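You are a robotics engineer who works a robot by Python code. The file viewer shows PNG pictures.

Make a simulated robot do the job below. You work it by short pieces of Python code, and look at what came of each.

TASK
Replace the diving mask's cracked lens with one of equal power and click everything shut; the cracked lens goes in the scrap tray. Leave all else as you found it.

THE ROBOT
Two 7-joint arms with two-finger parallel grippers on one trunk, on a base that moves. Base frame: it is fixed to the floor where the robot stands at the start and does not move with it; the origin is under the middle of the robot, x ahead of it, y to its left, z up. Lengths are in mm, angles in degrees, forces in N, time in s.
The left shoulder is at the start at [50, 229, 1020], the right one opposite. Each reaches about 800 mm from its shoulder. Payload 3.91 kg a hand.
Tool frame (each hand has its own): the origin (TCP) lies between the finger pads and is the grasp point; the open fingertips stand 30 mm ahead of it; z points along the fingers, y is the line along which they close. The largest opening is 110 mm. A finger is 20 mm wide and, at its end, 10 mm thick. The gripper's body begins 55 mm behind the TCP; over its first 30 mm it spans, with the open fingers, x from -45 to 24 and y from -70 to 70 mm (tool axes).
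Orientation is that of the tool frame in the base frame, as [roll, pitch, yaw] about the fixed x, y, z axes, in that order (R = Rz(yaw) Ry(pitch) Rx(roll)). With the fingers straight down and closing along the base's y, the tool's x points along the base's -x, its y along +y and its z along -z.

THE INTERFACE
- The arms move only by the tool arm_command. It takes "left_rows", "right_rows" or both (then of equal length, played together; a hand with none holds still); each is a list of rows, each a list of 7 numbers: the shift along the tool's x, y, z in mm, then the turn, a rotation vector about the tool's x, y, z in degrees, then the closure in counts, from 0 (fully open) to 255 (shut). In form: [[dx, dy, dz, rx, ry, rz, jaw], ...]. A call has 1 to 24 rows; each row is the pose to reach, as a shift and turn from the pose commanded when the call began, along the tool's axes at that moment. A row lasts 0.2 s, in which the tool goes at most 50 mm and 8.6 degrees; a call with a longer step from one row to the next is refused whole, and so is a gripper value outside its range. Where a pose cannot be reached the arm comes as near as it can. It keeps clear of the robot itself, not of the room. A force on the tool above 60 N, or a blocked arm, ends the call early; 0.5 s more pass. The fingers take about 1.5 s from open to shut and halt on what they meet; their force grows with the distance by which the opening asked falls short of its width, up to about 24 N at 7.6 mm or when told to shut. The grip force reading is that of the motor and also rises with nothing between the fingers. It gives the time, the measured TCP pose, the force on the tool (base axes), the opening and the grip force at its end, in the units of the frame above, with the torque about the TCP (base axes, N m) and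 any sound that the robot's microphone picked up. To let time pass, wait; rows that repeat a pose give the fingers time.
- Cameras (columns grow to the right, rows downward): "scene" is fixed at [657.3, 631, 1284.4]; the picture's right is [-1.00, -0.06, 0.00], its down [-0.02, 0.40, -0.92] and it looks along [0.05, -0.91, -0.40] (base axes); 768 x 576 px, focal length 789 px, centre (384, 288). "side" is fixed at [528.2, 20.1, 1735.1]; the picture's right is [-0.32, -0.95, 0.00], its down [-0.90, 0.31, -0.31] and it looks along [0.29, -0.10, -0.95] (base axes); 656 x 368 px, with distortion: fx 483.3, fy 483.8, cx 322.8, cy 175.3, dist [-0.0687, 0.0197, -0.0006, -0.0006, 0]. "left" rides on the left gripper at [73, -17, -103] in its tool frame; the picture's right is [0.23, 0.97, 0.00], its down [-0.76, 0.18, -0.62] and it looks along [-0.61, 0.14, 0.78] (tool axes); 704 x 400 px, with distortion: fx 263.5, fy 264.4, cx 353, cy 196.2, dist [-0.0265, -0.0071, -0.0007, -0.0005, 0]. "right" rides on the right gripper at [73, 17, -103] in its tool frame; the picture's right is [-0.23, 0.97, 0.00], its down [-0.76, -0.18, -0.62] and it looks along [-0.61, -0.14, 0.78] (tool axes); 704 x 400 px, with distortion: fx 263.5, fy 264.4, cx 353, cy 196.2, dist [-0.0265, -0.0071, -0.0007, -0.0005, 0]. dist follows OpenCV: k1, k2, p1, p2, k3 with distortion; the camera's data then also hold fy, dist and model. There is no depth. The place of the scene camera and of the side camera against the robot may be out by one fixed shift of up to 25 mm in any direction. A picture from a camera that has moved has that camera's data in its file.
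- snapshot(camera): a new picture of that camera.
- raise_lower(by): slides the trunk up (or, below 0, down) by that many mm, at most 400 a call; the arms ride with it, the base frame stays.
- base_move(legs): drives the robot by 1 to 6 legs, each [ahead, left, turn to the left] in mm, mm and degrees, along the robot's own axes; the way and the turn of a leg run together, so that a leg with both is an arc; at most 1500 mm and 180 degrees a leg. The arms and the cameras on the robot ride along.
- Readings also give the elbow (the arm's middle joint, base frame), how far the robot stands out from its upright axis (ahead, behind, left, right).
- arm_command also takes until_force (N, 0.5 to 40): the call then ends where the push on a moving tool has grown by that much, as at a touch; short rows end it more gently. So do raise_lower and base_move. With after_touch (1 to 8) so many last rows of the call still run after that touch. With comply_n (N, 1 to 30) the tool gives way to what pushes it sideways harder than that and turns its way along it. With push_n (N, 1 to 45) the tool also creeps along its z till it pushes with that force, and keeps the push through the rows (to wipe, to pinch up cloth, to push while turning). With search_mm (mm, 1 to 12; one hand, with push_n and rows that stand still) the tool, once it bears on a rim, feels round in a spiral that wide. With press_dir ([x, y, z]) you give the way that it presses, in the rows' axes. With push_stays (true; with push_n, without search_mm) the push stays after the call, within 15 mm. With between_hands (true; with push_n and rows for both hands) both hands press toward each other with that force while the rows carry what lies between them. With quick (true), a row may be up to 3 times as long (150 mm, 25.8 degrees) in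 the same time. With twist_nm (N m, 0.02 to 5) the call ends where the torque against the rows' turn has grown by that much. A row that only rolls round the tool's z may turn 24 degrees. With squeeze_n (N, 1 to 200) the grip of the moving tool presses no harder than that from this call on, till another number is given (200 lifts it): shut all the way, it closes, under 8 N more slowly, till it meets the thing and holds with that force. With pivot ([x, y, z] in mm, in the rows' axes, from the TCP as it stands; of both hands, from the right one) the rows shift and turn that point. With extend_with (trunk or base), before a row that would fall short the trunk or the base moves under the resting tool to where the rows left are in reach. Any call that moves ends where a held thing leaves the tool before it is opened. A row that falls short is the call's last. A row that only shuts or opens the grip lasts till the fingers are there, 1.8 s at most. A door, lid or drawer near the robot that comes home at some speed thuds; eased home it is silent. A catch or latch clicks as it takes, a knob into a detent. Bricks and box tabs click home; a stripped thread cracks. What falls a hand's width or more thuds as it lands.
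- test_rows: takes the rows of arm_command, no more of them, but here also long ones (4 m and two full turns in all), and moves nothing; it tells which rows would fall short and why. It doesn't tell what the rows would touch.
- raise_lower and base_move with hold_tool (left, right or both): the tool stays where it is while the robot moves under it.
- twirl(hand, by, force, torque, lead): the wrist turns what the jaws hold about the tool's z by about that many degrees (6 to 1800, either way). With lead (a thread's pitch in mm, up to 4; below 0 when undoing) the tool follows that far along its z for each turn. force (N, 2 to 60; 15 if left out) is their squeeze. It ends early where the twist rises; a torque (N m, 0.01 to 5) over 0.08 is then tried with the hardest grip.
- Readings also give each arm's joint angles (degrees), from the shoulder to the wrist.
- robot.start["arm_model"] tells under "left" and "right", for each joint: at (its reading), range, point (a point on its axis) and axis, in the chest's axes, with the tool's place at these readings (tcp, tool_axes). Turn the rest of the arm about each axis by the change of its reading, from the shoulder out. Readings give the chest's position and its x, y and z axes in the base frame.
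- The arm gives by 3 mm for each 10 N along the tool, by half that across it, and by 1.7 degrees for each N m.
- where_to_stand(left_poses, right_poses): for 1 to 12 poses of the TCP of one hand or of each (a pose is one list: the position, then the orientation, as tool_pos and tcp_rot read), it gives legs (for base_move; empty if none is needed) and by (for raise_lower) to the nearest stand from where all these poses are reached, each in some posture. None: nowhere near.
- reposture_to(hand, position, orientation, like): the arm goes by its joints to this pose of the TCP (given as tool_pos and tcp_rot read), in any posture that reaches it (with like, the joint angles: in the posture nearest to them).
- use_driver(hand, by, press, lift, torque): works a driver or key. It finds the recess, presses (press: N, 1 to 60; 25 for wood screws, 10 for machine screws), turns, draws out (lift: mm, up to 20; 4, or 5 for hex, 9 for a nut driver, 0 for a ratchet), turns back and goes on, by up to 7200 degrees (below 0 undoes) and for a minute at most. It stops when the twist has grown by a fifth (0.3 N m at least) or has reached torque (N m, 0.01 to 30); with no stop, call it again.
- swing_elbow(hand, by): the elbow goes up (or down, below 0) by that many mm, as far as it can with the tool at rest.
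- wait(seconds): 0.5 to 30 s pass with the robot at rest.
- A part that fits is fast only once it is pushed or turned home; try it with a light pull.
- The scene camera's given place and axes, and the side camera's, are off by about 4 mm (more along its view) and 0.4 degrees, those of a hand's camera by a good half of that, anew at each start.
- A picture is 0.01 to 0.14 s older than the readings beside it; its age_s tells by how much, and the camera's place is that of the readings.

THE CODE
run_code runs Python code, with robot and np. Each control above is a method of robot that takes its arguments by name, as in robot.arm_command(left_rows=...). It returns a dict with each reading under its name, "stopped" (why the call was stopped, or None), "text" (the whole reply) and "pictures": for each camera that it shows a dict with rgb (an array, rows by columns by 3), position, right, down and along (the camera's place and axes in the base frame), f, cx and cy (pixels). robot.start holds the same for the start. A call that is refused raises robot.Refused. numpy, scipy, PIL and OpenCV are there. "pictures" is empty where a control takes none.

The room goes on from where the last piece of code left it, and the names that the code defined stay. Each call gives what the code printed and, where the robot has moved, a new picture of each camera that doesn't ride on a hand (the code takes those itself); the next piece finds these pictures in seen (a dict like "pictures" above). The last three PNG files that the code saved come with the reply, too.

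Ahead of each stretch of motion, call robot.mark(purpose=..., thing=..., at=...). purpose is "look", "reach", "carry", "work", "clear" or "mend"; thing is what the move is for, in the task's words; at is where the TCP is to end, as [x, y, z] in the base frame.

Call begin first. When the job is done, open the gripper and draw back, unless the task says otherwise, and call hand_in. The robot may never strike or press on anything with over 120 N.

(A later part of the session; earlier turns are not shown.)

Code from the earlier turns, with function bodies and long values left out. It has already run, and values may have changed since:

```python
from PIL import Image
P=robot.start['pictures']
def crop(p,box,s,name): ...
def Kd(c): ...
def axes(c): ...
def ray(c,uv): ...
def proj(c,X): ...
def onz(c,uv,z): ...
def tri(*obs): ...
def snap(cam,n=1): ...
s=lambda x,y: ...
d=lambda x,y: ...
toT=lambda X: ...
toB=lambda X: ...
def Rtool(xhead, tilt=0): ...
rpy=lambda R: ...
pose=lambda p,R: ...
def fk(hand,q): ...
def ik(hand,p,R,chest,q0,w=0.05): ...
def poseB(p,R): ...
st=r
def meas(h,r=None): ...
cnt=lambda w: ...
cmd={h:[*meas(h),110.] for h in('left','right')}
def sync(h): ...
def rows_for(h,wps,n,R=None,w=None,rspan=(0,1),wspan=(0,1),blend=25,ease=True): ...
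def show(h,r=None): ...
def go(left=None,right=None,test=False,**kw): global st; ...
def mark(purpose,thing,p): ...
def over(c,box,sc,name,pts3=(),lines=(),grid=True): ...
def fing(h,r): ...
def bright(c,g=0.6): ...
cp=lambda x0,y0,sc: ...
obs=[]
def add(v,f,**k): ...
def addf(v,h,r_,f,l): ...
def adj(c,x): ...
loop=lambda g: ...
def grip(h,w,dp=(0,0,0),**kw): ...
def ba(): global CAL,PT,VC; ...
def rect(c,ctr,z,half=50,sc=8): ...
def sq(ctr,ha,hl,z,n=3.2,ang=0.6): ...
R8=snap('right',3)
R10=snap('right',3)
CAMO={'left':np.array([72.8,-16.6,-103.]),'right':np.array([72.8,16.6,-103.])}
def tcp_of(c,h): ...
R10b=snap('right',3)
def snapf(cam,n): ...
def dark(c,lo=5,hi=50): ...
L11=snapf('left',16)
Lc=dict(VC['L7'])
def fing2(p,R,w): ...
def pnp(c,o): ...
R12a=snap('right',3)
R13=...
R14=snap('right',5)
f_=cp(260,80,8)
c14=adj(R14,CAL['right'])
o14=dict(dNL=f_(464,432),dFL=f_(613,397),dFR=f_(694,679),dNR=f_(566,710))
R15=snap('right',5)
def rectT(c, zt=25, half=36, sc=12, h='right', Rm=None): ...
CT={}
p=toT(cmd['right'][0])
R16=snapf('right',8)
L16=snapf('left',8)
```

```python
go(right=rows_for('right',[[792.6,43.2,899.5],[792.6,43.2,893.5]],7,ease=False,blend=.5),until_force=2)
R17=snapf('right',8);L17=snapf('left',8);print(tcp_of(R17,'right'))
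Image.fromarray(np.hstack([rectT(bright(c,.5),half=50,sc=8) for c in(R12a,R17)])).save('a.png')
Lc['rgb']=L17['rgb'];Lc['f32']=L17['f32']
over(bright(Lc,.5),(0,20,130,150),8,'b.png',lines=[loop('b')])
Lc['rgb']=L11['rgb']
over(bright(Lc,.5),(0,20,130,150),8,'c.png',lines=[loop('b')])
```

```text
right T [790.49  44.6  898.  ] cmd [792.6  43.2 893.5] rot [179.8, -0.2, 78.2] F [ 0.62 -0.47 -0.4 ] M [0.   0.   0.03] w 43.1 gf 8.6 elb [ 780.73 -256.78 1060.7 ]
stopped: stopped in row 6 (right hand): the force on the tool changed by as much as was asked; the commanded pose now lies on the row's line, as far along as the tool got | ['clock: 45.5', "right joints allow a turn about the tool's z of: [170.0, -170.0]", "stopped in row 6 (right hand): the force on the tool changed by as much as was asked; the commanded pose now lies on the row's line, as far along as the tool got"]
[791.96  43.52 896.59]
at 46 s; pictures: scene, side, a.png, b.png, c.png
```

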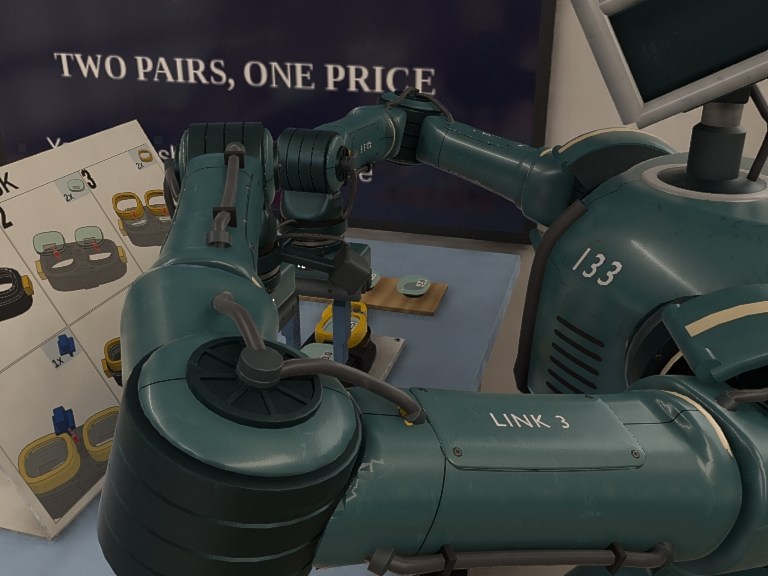

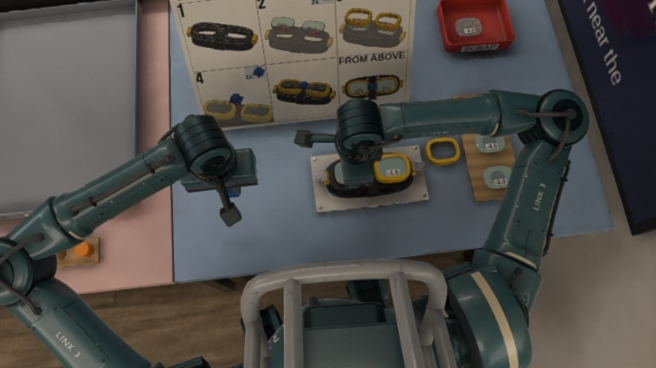

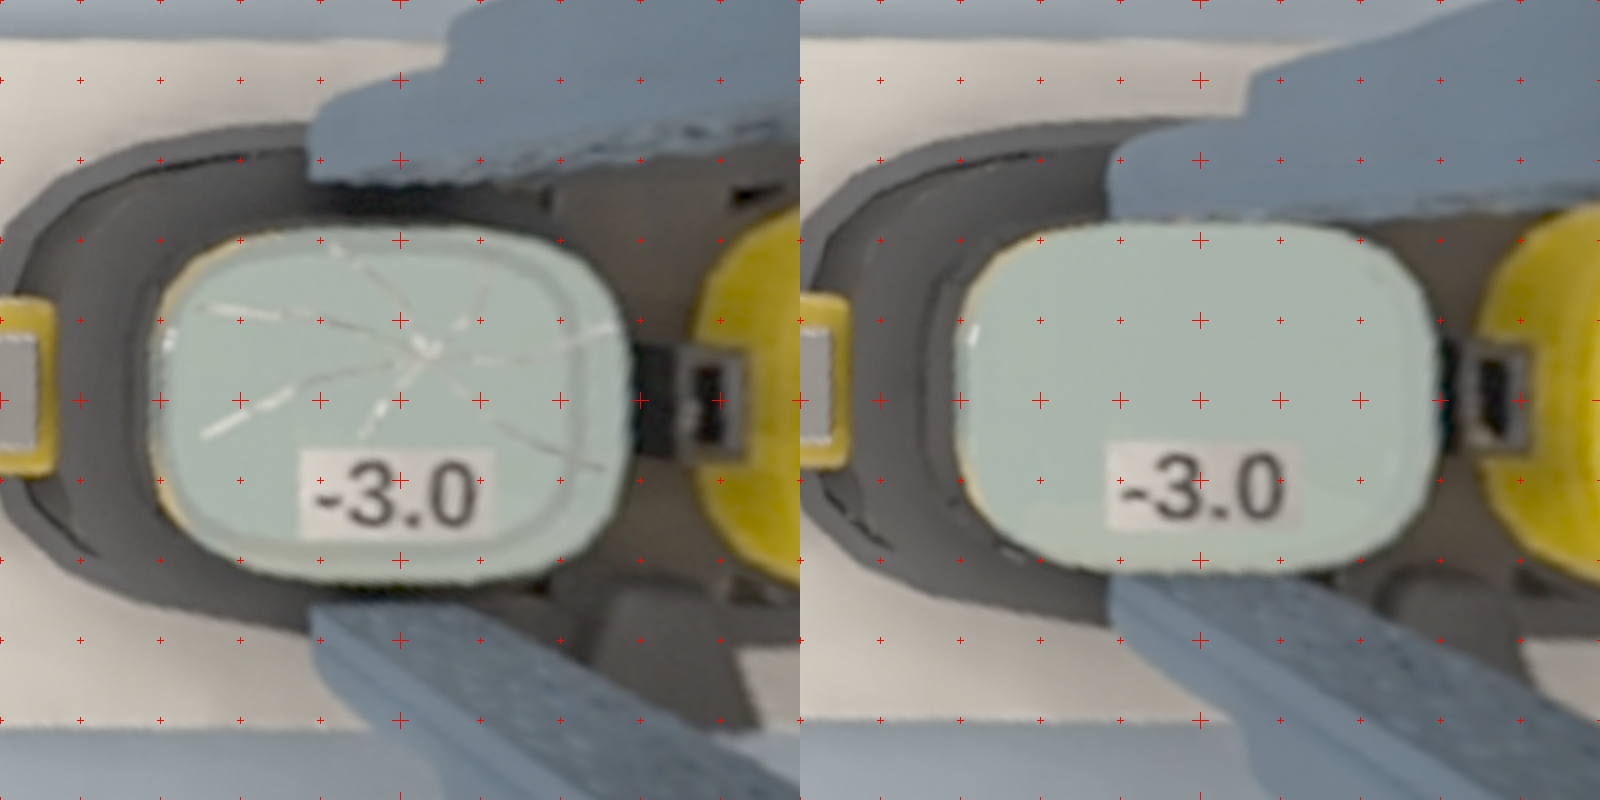

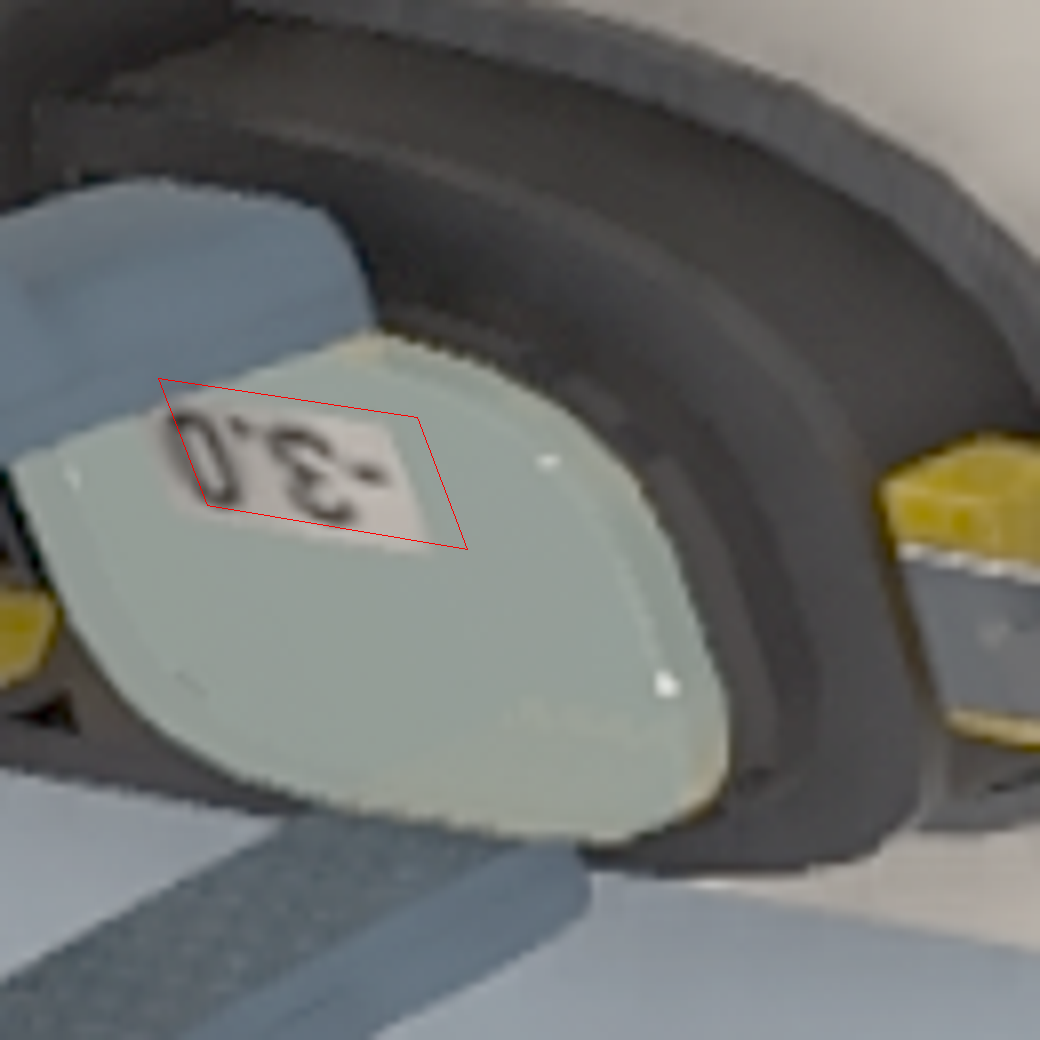

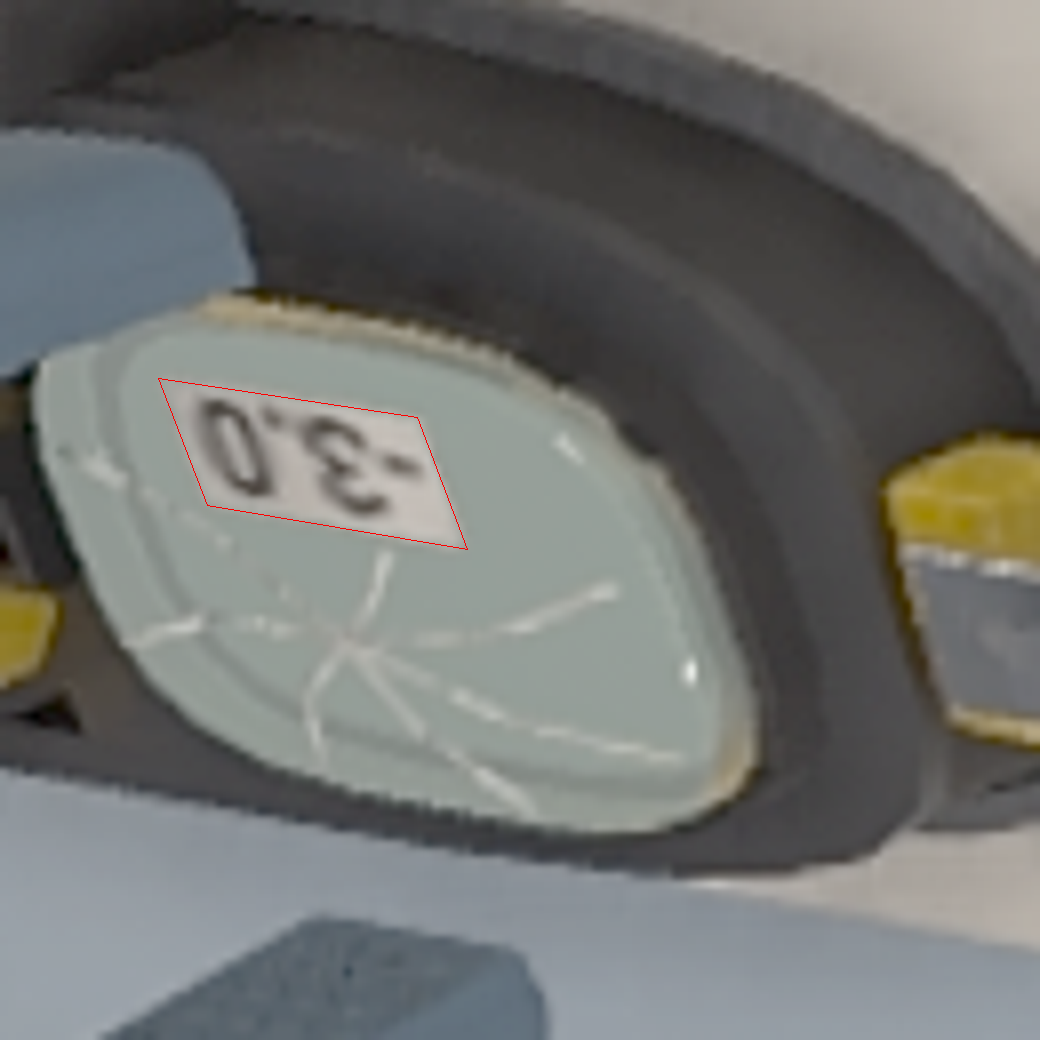

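```python
cmd['right'][0]=toB([792.6,43.2,897.3])
mark('work','-3.0 spare lens',[792.4,44.3,895.5])
go(right=rows_for('right',[[792.4,44.2,897.3]],6,ease=False),push_n=2)
R18=snapf('right',8);L18=snapf('left',8);print(tcp_of(R18,'right'))
Image.fromarray(np.hstack([rectT(bright(c,.5),half=50,sc=8) for c in(R12a,R18)])).save('a.png')
Lc['rgb']=L18['rgb'];Lc['f32']=L18['f32']
over(bright(Lc,.5),(0,20,130,150),8,'b.png',lines=[loop('b')])
```

```text
right T [792.25  45.01 895.6 ] cmd [792.4  44.2 897.3] rot [179.9, -0.4, 78.2] F [ 0.13 -1.    1.7 ] M [0.08 0.06 0.01] w 43.1 gf 8.7 elb [ 776.76 -252.87 1060.2 ]
stopped: None | ['clock: 46.9', "right joints allow a turn about the tool's z of: [170.0, -170.0]"]
[792.95  44.14 895.57]
at 47 s; pictures: scene, side, a.png, b.png
```

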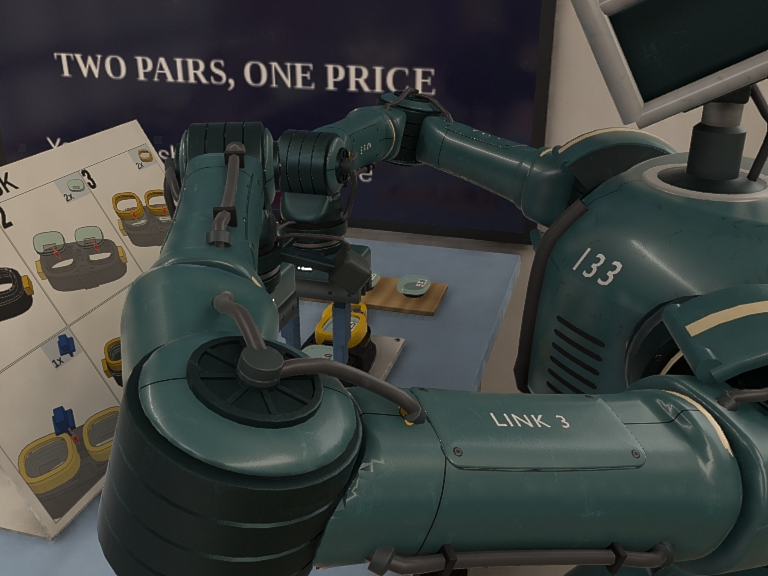

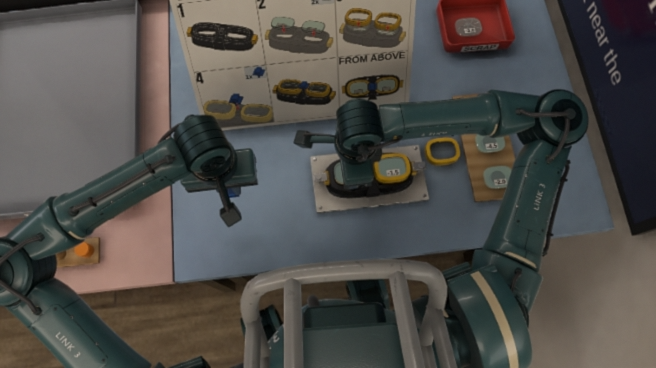

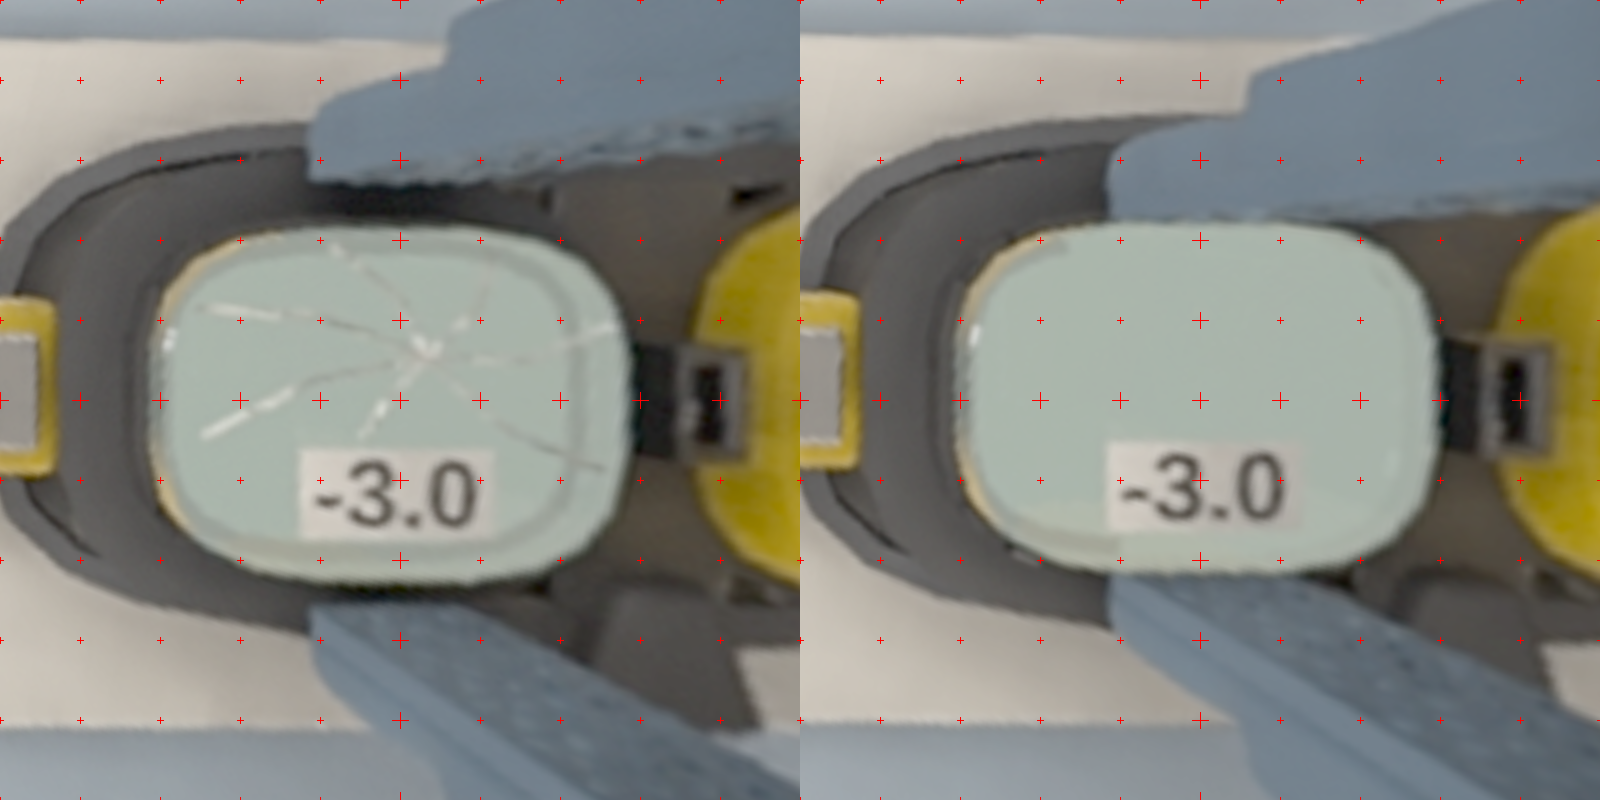

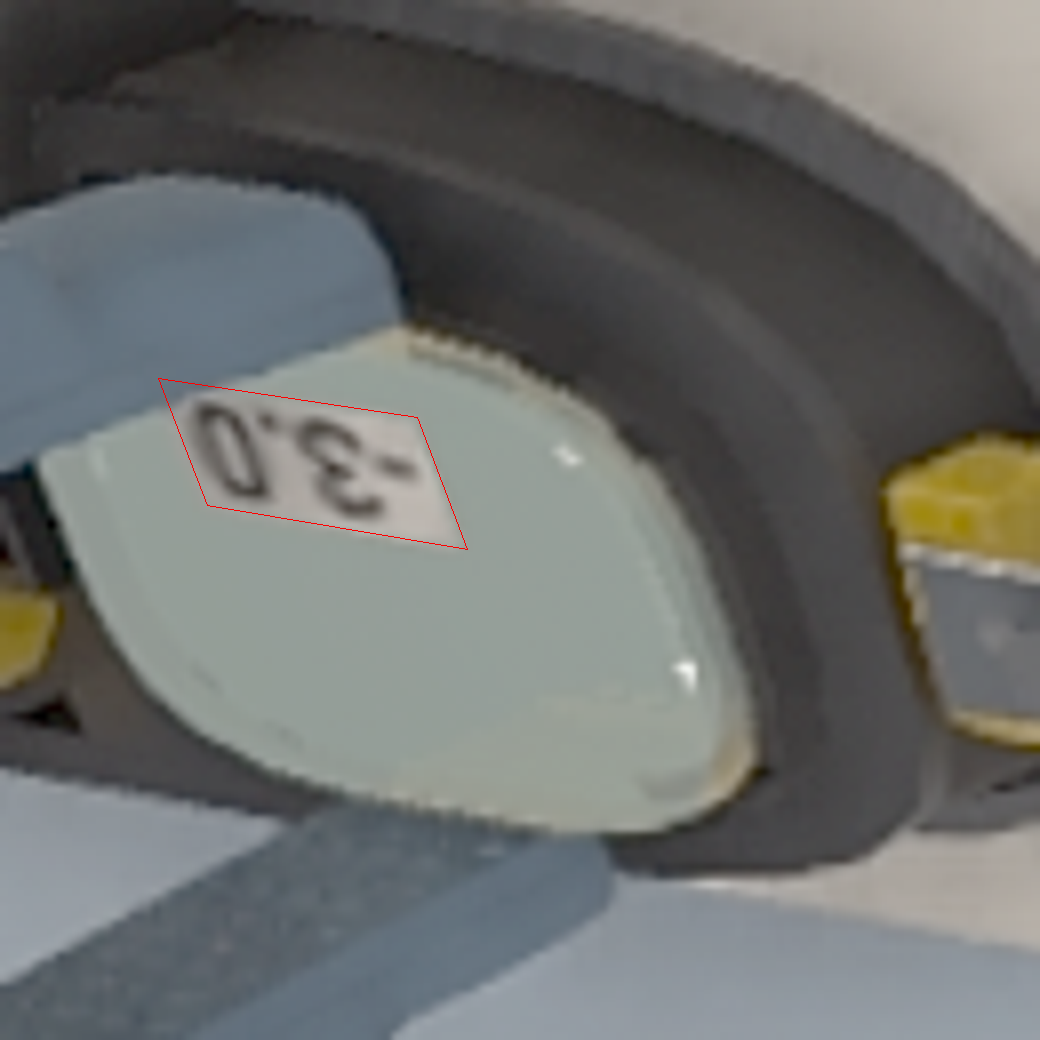

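```python
cmd['right'][0]=toB([792.4,44.2,895.2])
mark('clear','-3.0 spare lens',[792.4,44.2,925])
grip('right',63)
R19=snapf('right',8);L19=snapf('left',8);print(tcp_of(R19,'right'))
Image.fromarray(np.hstack([rectT(bright(c,.5),half=50,sc=8) for c in(R12a,R19)])).save('a.png')
Lc['rgb']=L19['rgb'];Lc['f32']=L19['f32']
over(bright(Lc,.5),(0,20,130,150),8,'b.png',lines=[loop('b')])
Image.fromarray(np.hstack([rectT(bright(c,.6),zt=21,half=40,sc=7) for c in(R8,R10,R10b)])).save('c.png')
```

```text
right T [791.42  43.69 894.7 ] cmd [792.4  44.2 895.2] rot [179.8, 0.1, 78.2] F [ 0.24 -0.15 -0.4 ] M [-0.01 -0.01  0.03] w 63.0 gf 0.0 elb [ 781.99 -254.24 1059.7 ]
stopped: None | ['clock: 47.7', "right joints allow a turn about the tool's z of: [170.0, -170.0]"]
[791.99  45.13 896.07]
at 48 s; pictures: scene, side, a.png, b.png, c.png
```

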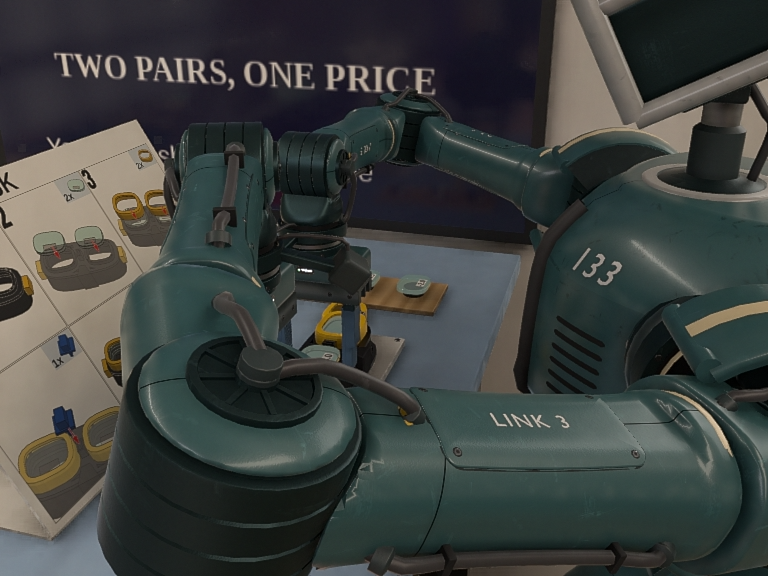

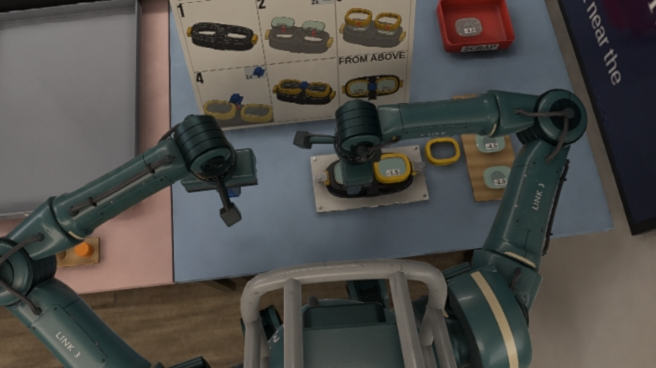

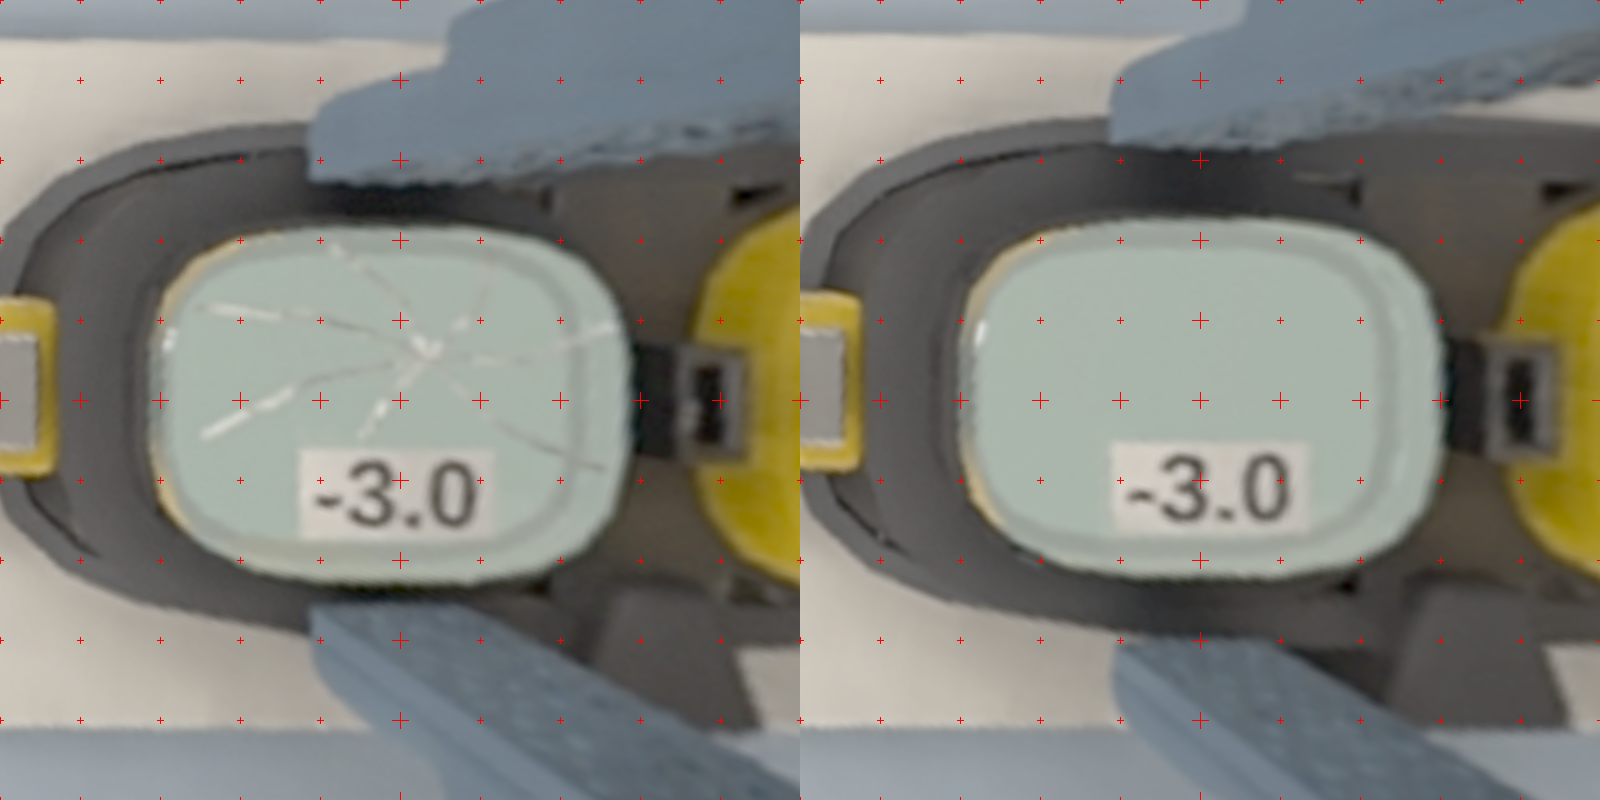

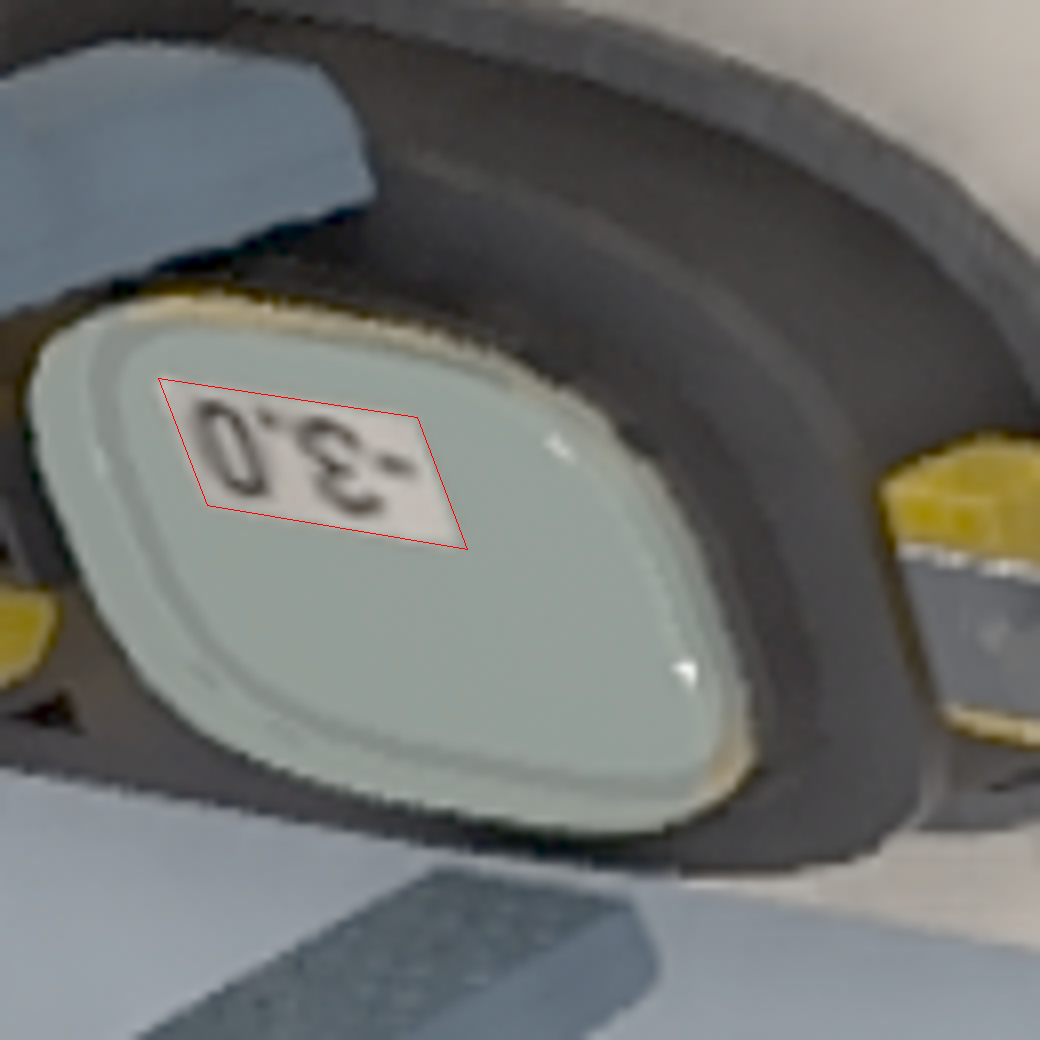

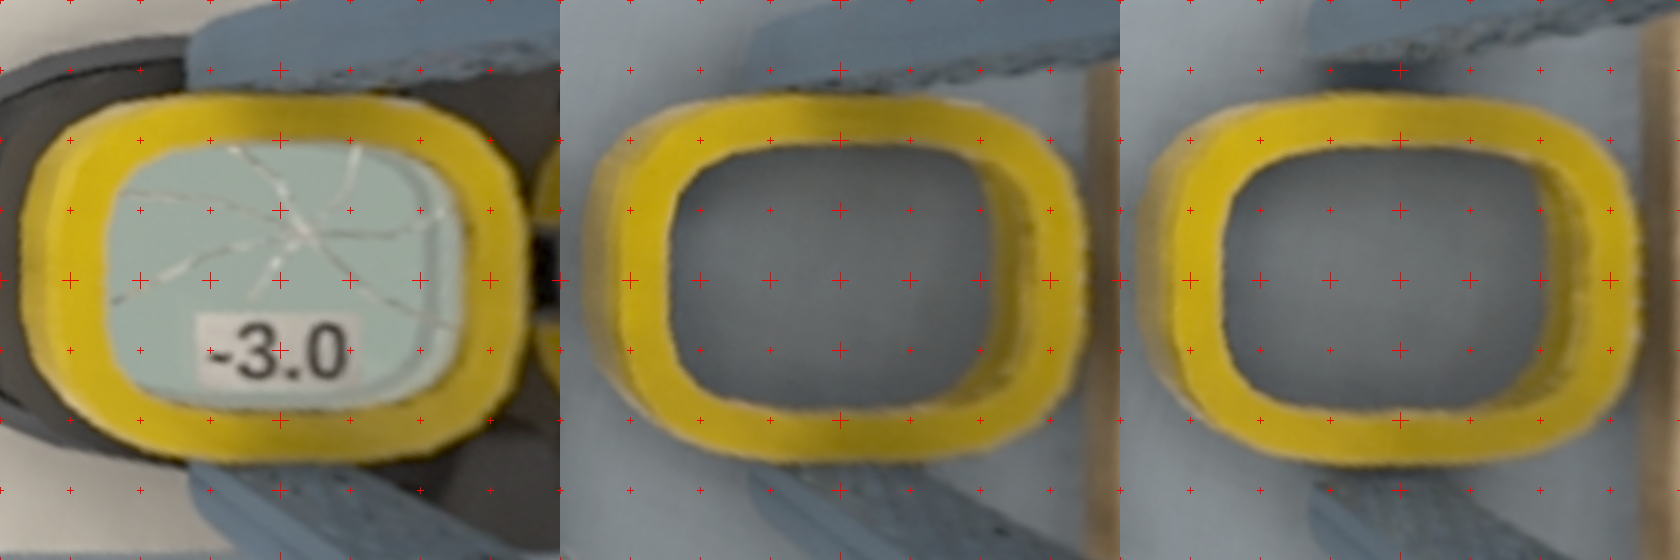

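```python
tg=np.array([829.5,-150.6,855.0])
mark('reach','yellow rim',tg)
go(right=rows_for('right',[[792.4,44.2,925],[tg[0],tg[1],925],tg],12,Rtool(90.8)))
R20=snap('right',3);print(tcp_of(R20,'right'))
Image.fromarray(np.hstack([rectT(bright(c,.6),zt=21,half=40,sc=8) for c in(R10b,R20)])).save('a.png')
```

```text
right T [ 829.5 -149.9  853.6] cmd [ 829.5 -150.6  855. ] rot [179.9, 0.0, 78.3] F [ 0.4  0.5 -0.4] M [0.02 0.   0.02] w 63.0 gf 0.1 elb [ 648.09 -391.19 1020.  ]
stopped: None | ['clock: 50.6', "right joints allow a turn about the tool's z of: [200.0, -130.0]"]
[ 829.1  -150.15  854.17]
at 51 s; pictures: scene, side, a.png
```

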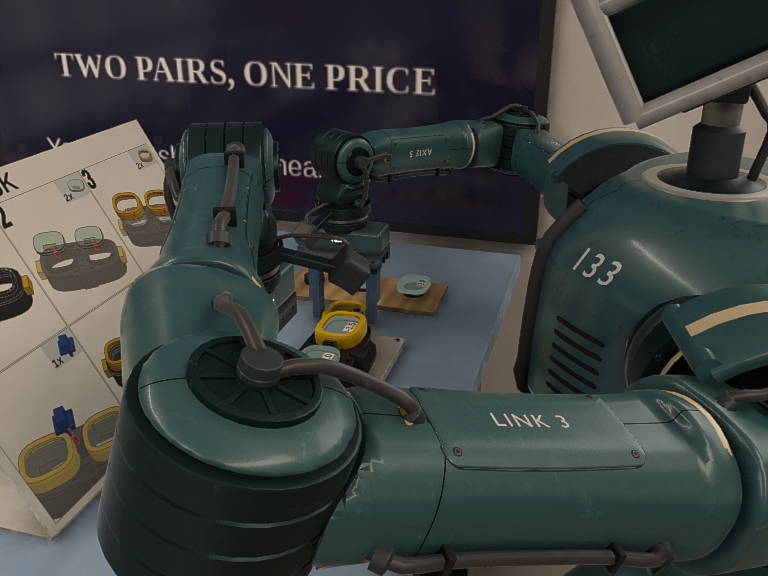

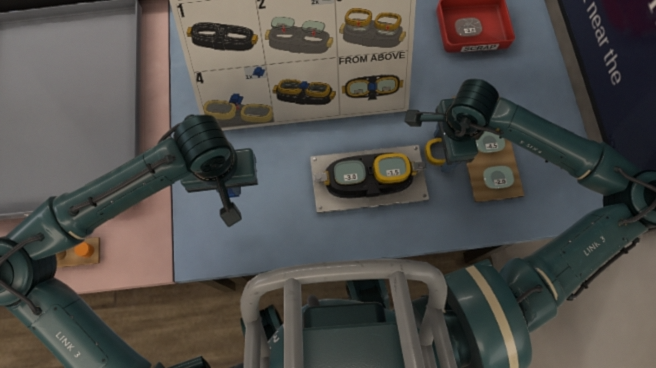

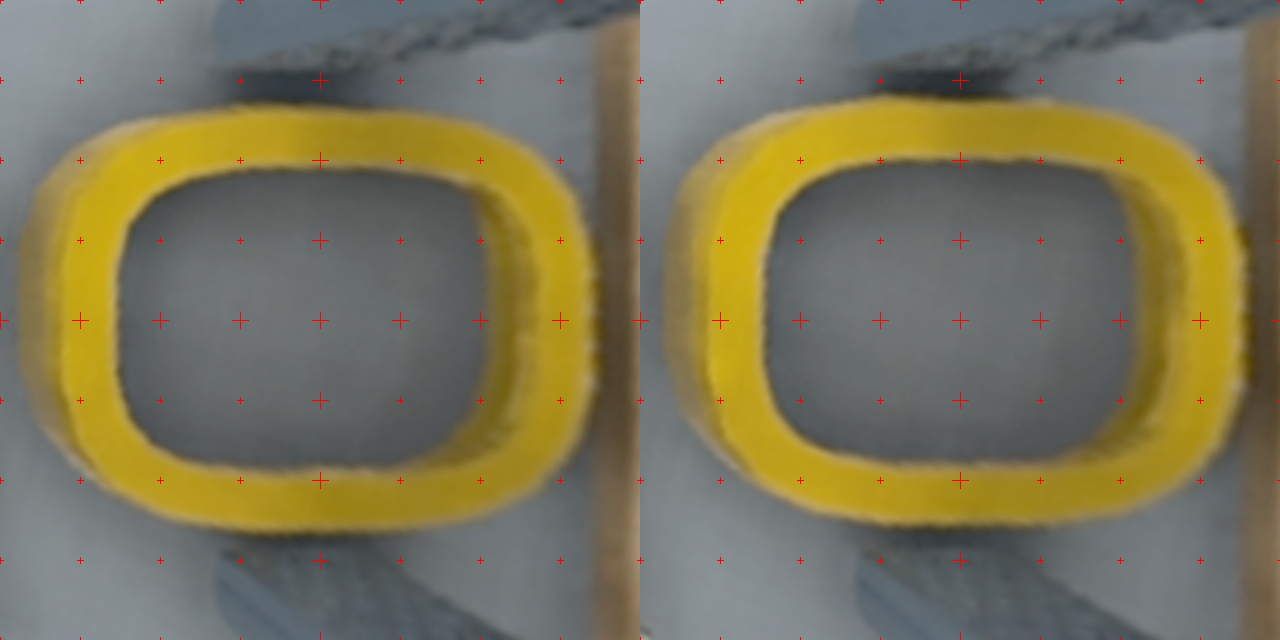

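```python
grip('right',0,squeeze_n=200)
mark('carry','yellow rim',[792,45.5,894])
go(right=rows_for('right',[[tg[0],tg[1],934],[792.7,44.5,930],[792.7,44.5,909]],12))
R21=snapf('right',6);L21=snapf('left',6);print(tcp_of(R21,'right'))
Image.fromarray(np.hstack([rectT(bright(c,.5),zt=25,half=50,sc=8) for c in(R8,R21)])).save('a.png')
over(bright(R21),(240,90,480,270),6,'b.png')
Lc['rgb']=L21['rgb'];over(bright(Lc),(0,0,200,170),6,'c.png')
```

```text
right T [ 828.11 -151.45  855.6 ] cmd [ 829.5 -150.6  855. ] rot [179.8, 0.0, 78.3] F [ 0.03 -1.02  0.  ] M [-0.   -0.03 -0.02] w 53.0 gf 23.8 elb [ 648.09 -391.19 1020.  ]
stopped: None | ['clock: 51.6', "right joints allow a turn about the tool's z of: [200.0, -130.0]"]
right T [793.12  43.87 907.9 ] cmd [792.7  44.5 909. ] rot [179.8, 0.0, 78.3] F [ 0.49 -0.81  1.  ] M [-0.04  0.   -0.04] w 53.1 gf 24.2 elb [ 778.58 -256.35 1062.6 ]
stopped: None | ['clock: 54.5', "right joints allow a turn about the tool's z of: [170.0, -170.0]"]
[793.15  44.81 908.14]
at 54 s; pictures: scene, side, a.png, b.png, c.png
```

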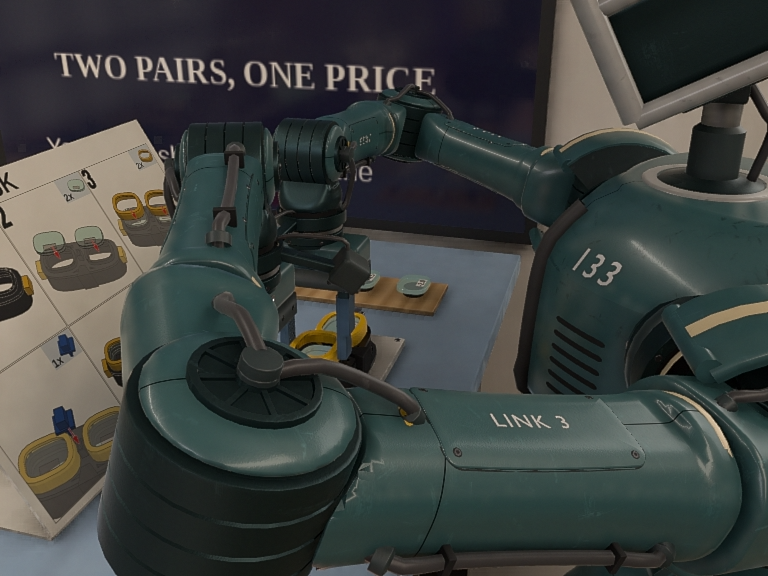

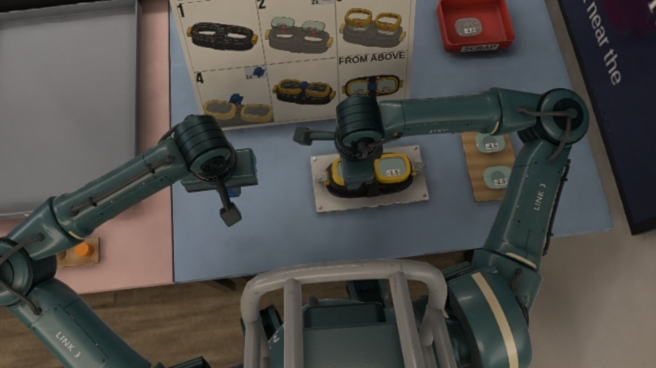

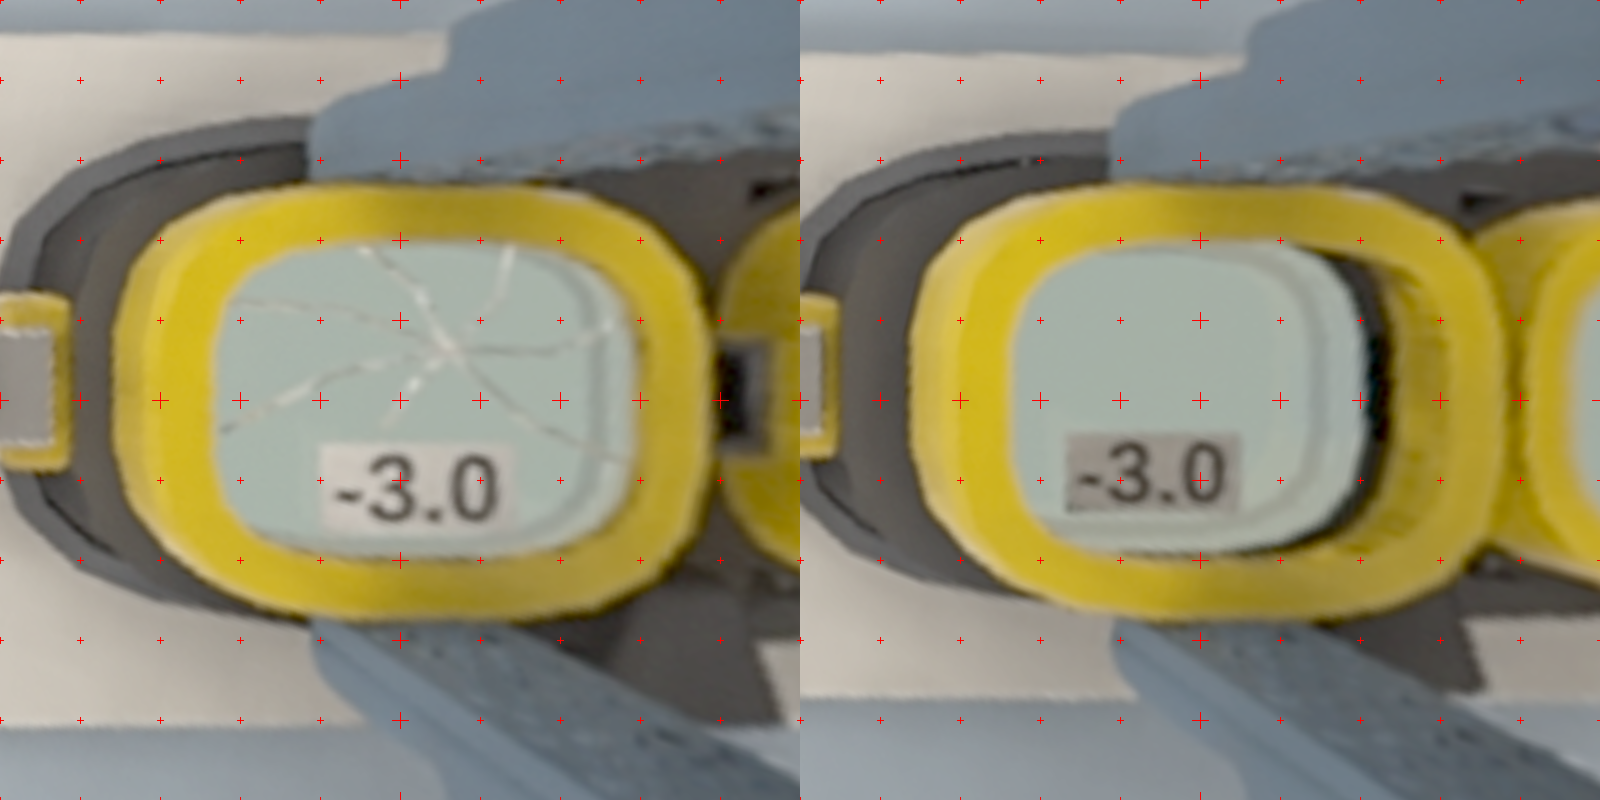

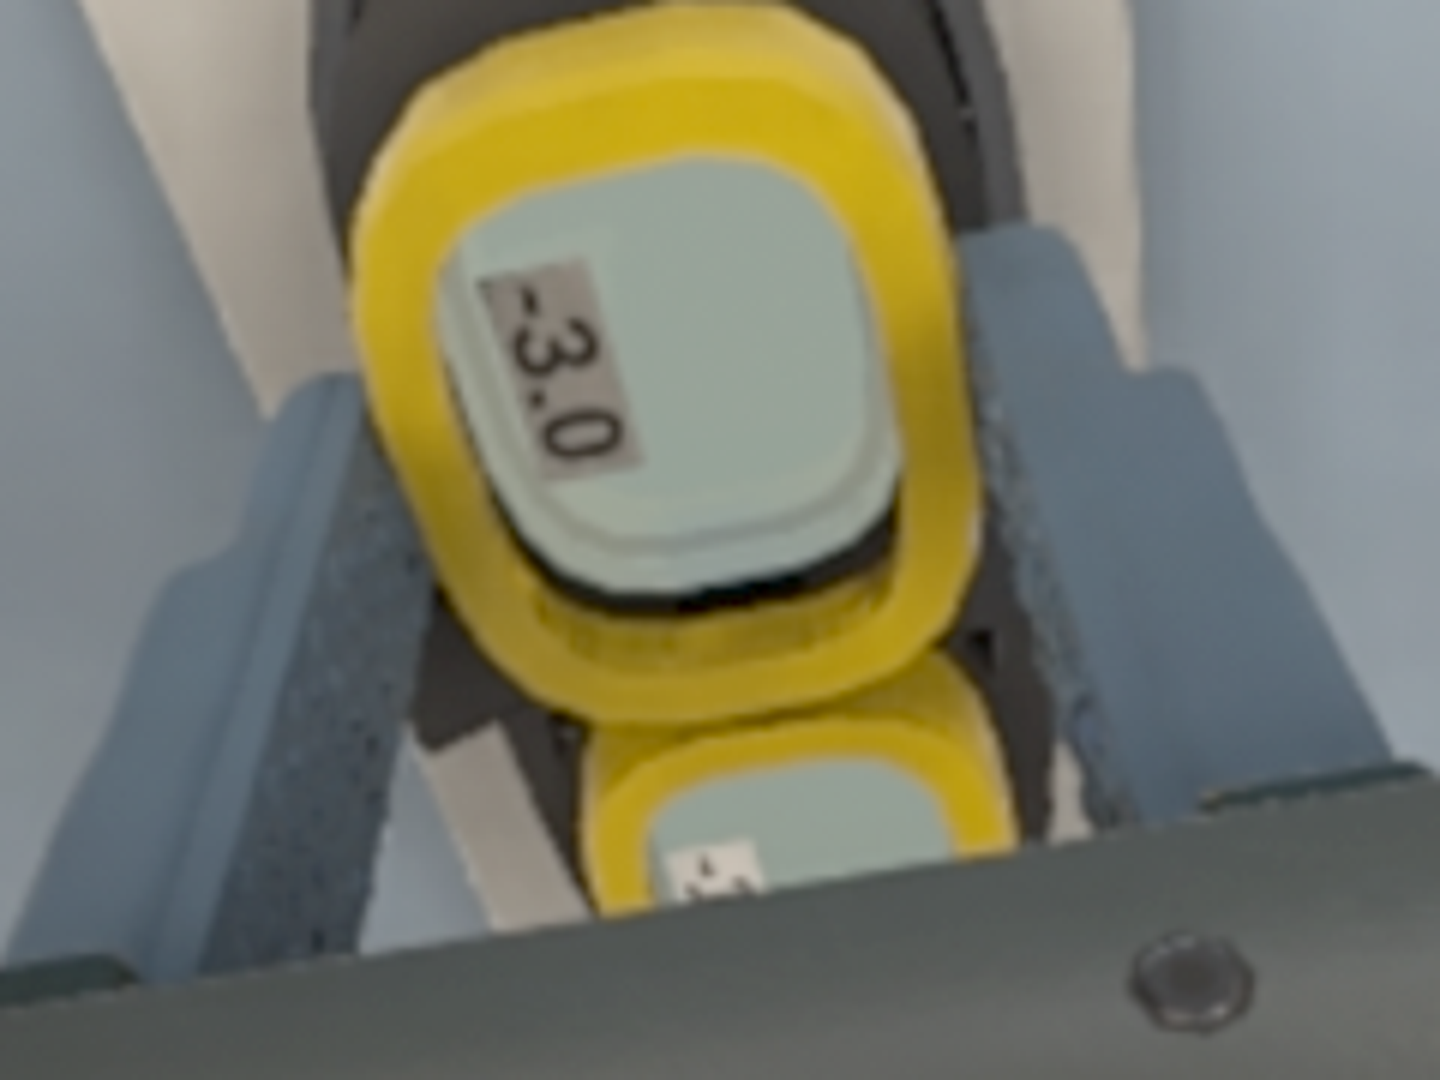

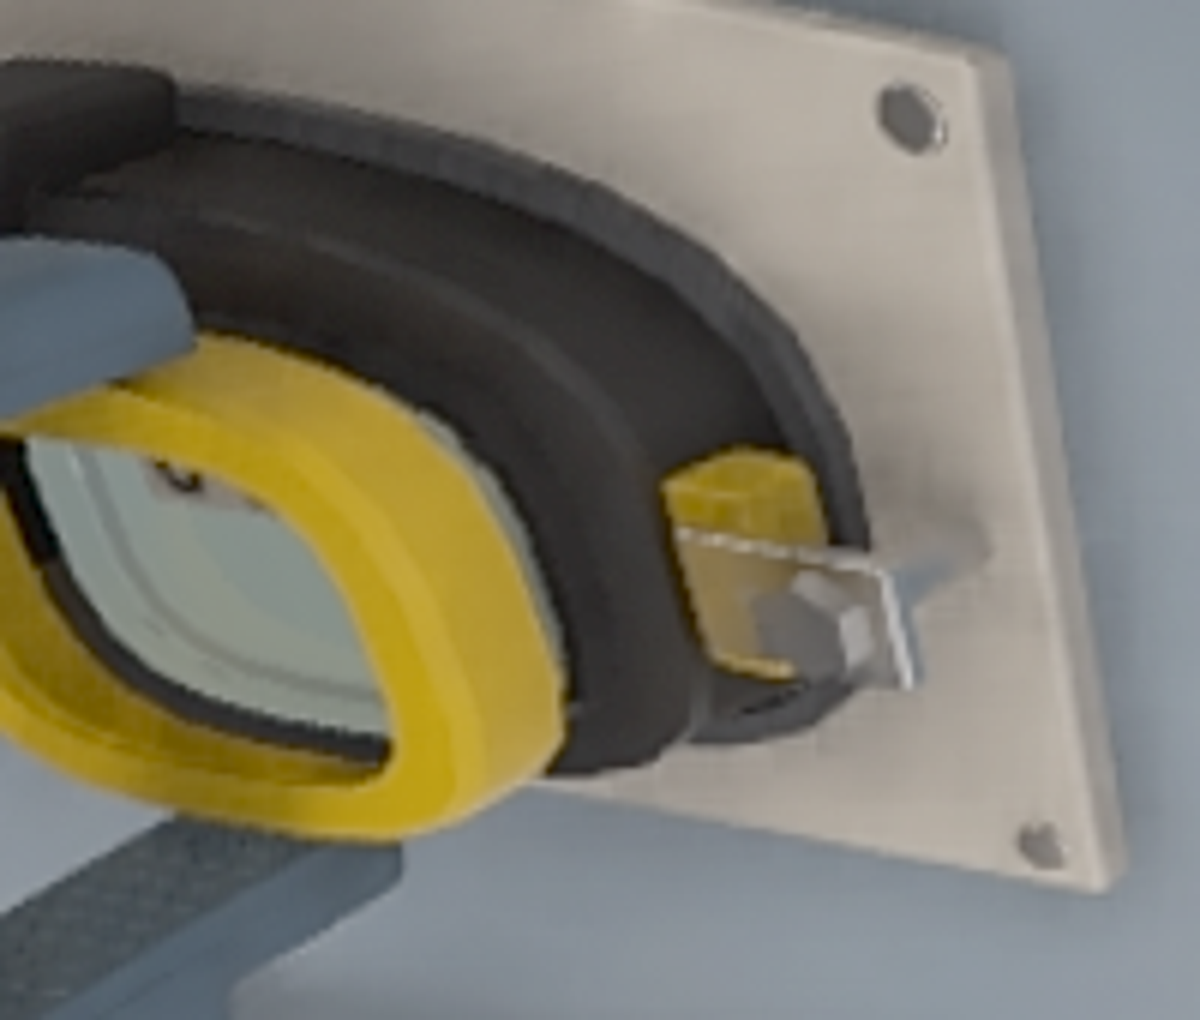

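```python
mark('work','yellow rim',[792.3,45.1,894])
go(right=rows_for('right',[[792.3,45.1,907.8],[792.3,45.1,893]],8,ease=False,blend=.3),until_force=5)
R22=snapf('right',6);L22=snapf('left',6);print(tcp_of(R22,'right'))
Image.fromarray(np.hstack([rectT(bright(c,.5),zt=25,half=50,sc=8) for c in(R8,R22)])).save('a.png')
Lc['rgb']=L22['rgb'];over(bright(Lc),(0,0,200,170),6,'c.png')
```

```text
right T [791.45  45.34 895.  ] cmd [792.3  45.1 893. ] rot [179.8, 0.1, 78.3] F [-1.81 -1.95 -1.2 ] M [ 0.01  0.   -0.02] w 53.1 gf 23.3 elb [ 779.36 -254.84 1059.5 ]
stopped: stopped in row 8 (right hand): the force on the tool changed by as much as was asked; the commanded pose now lies on the row's line, as far along as the tool got | ['clock: 56.7', "right joints allow a turn about the tool's z of: [170.0, -170.0]", 'heard: snap', "stopped in row 8 (right hand): the force on the tool changed by as much as was asked; the commanded pose now lies on the row's line, as far along as the tool got"]
[792.73  44.22 894.47]
at 57 s; pictures: scene, side, a.png, c.png
```

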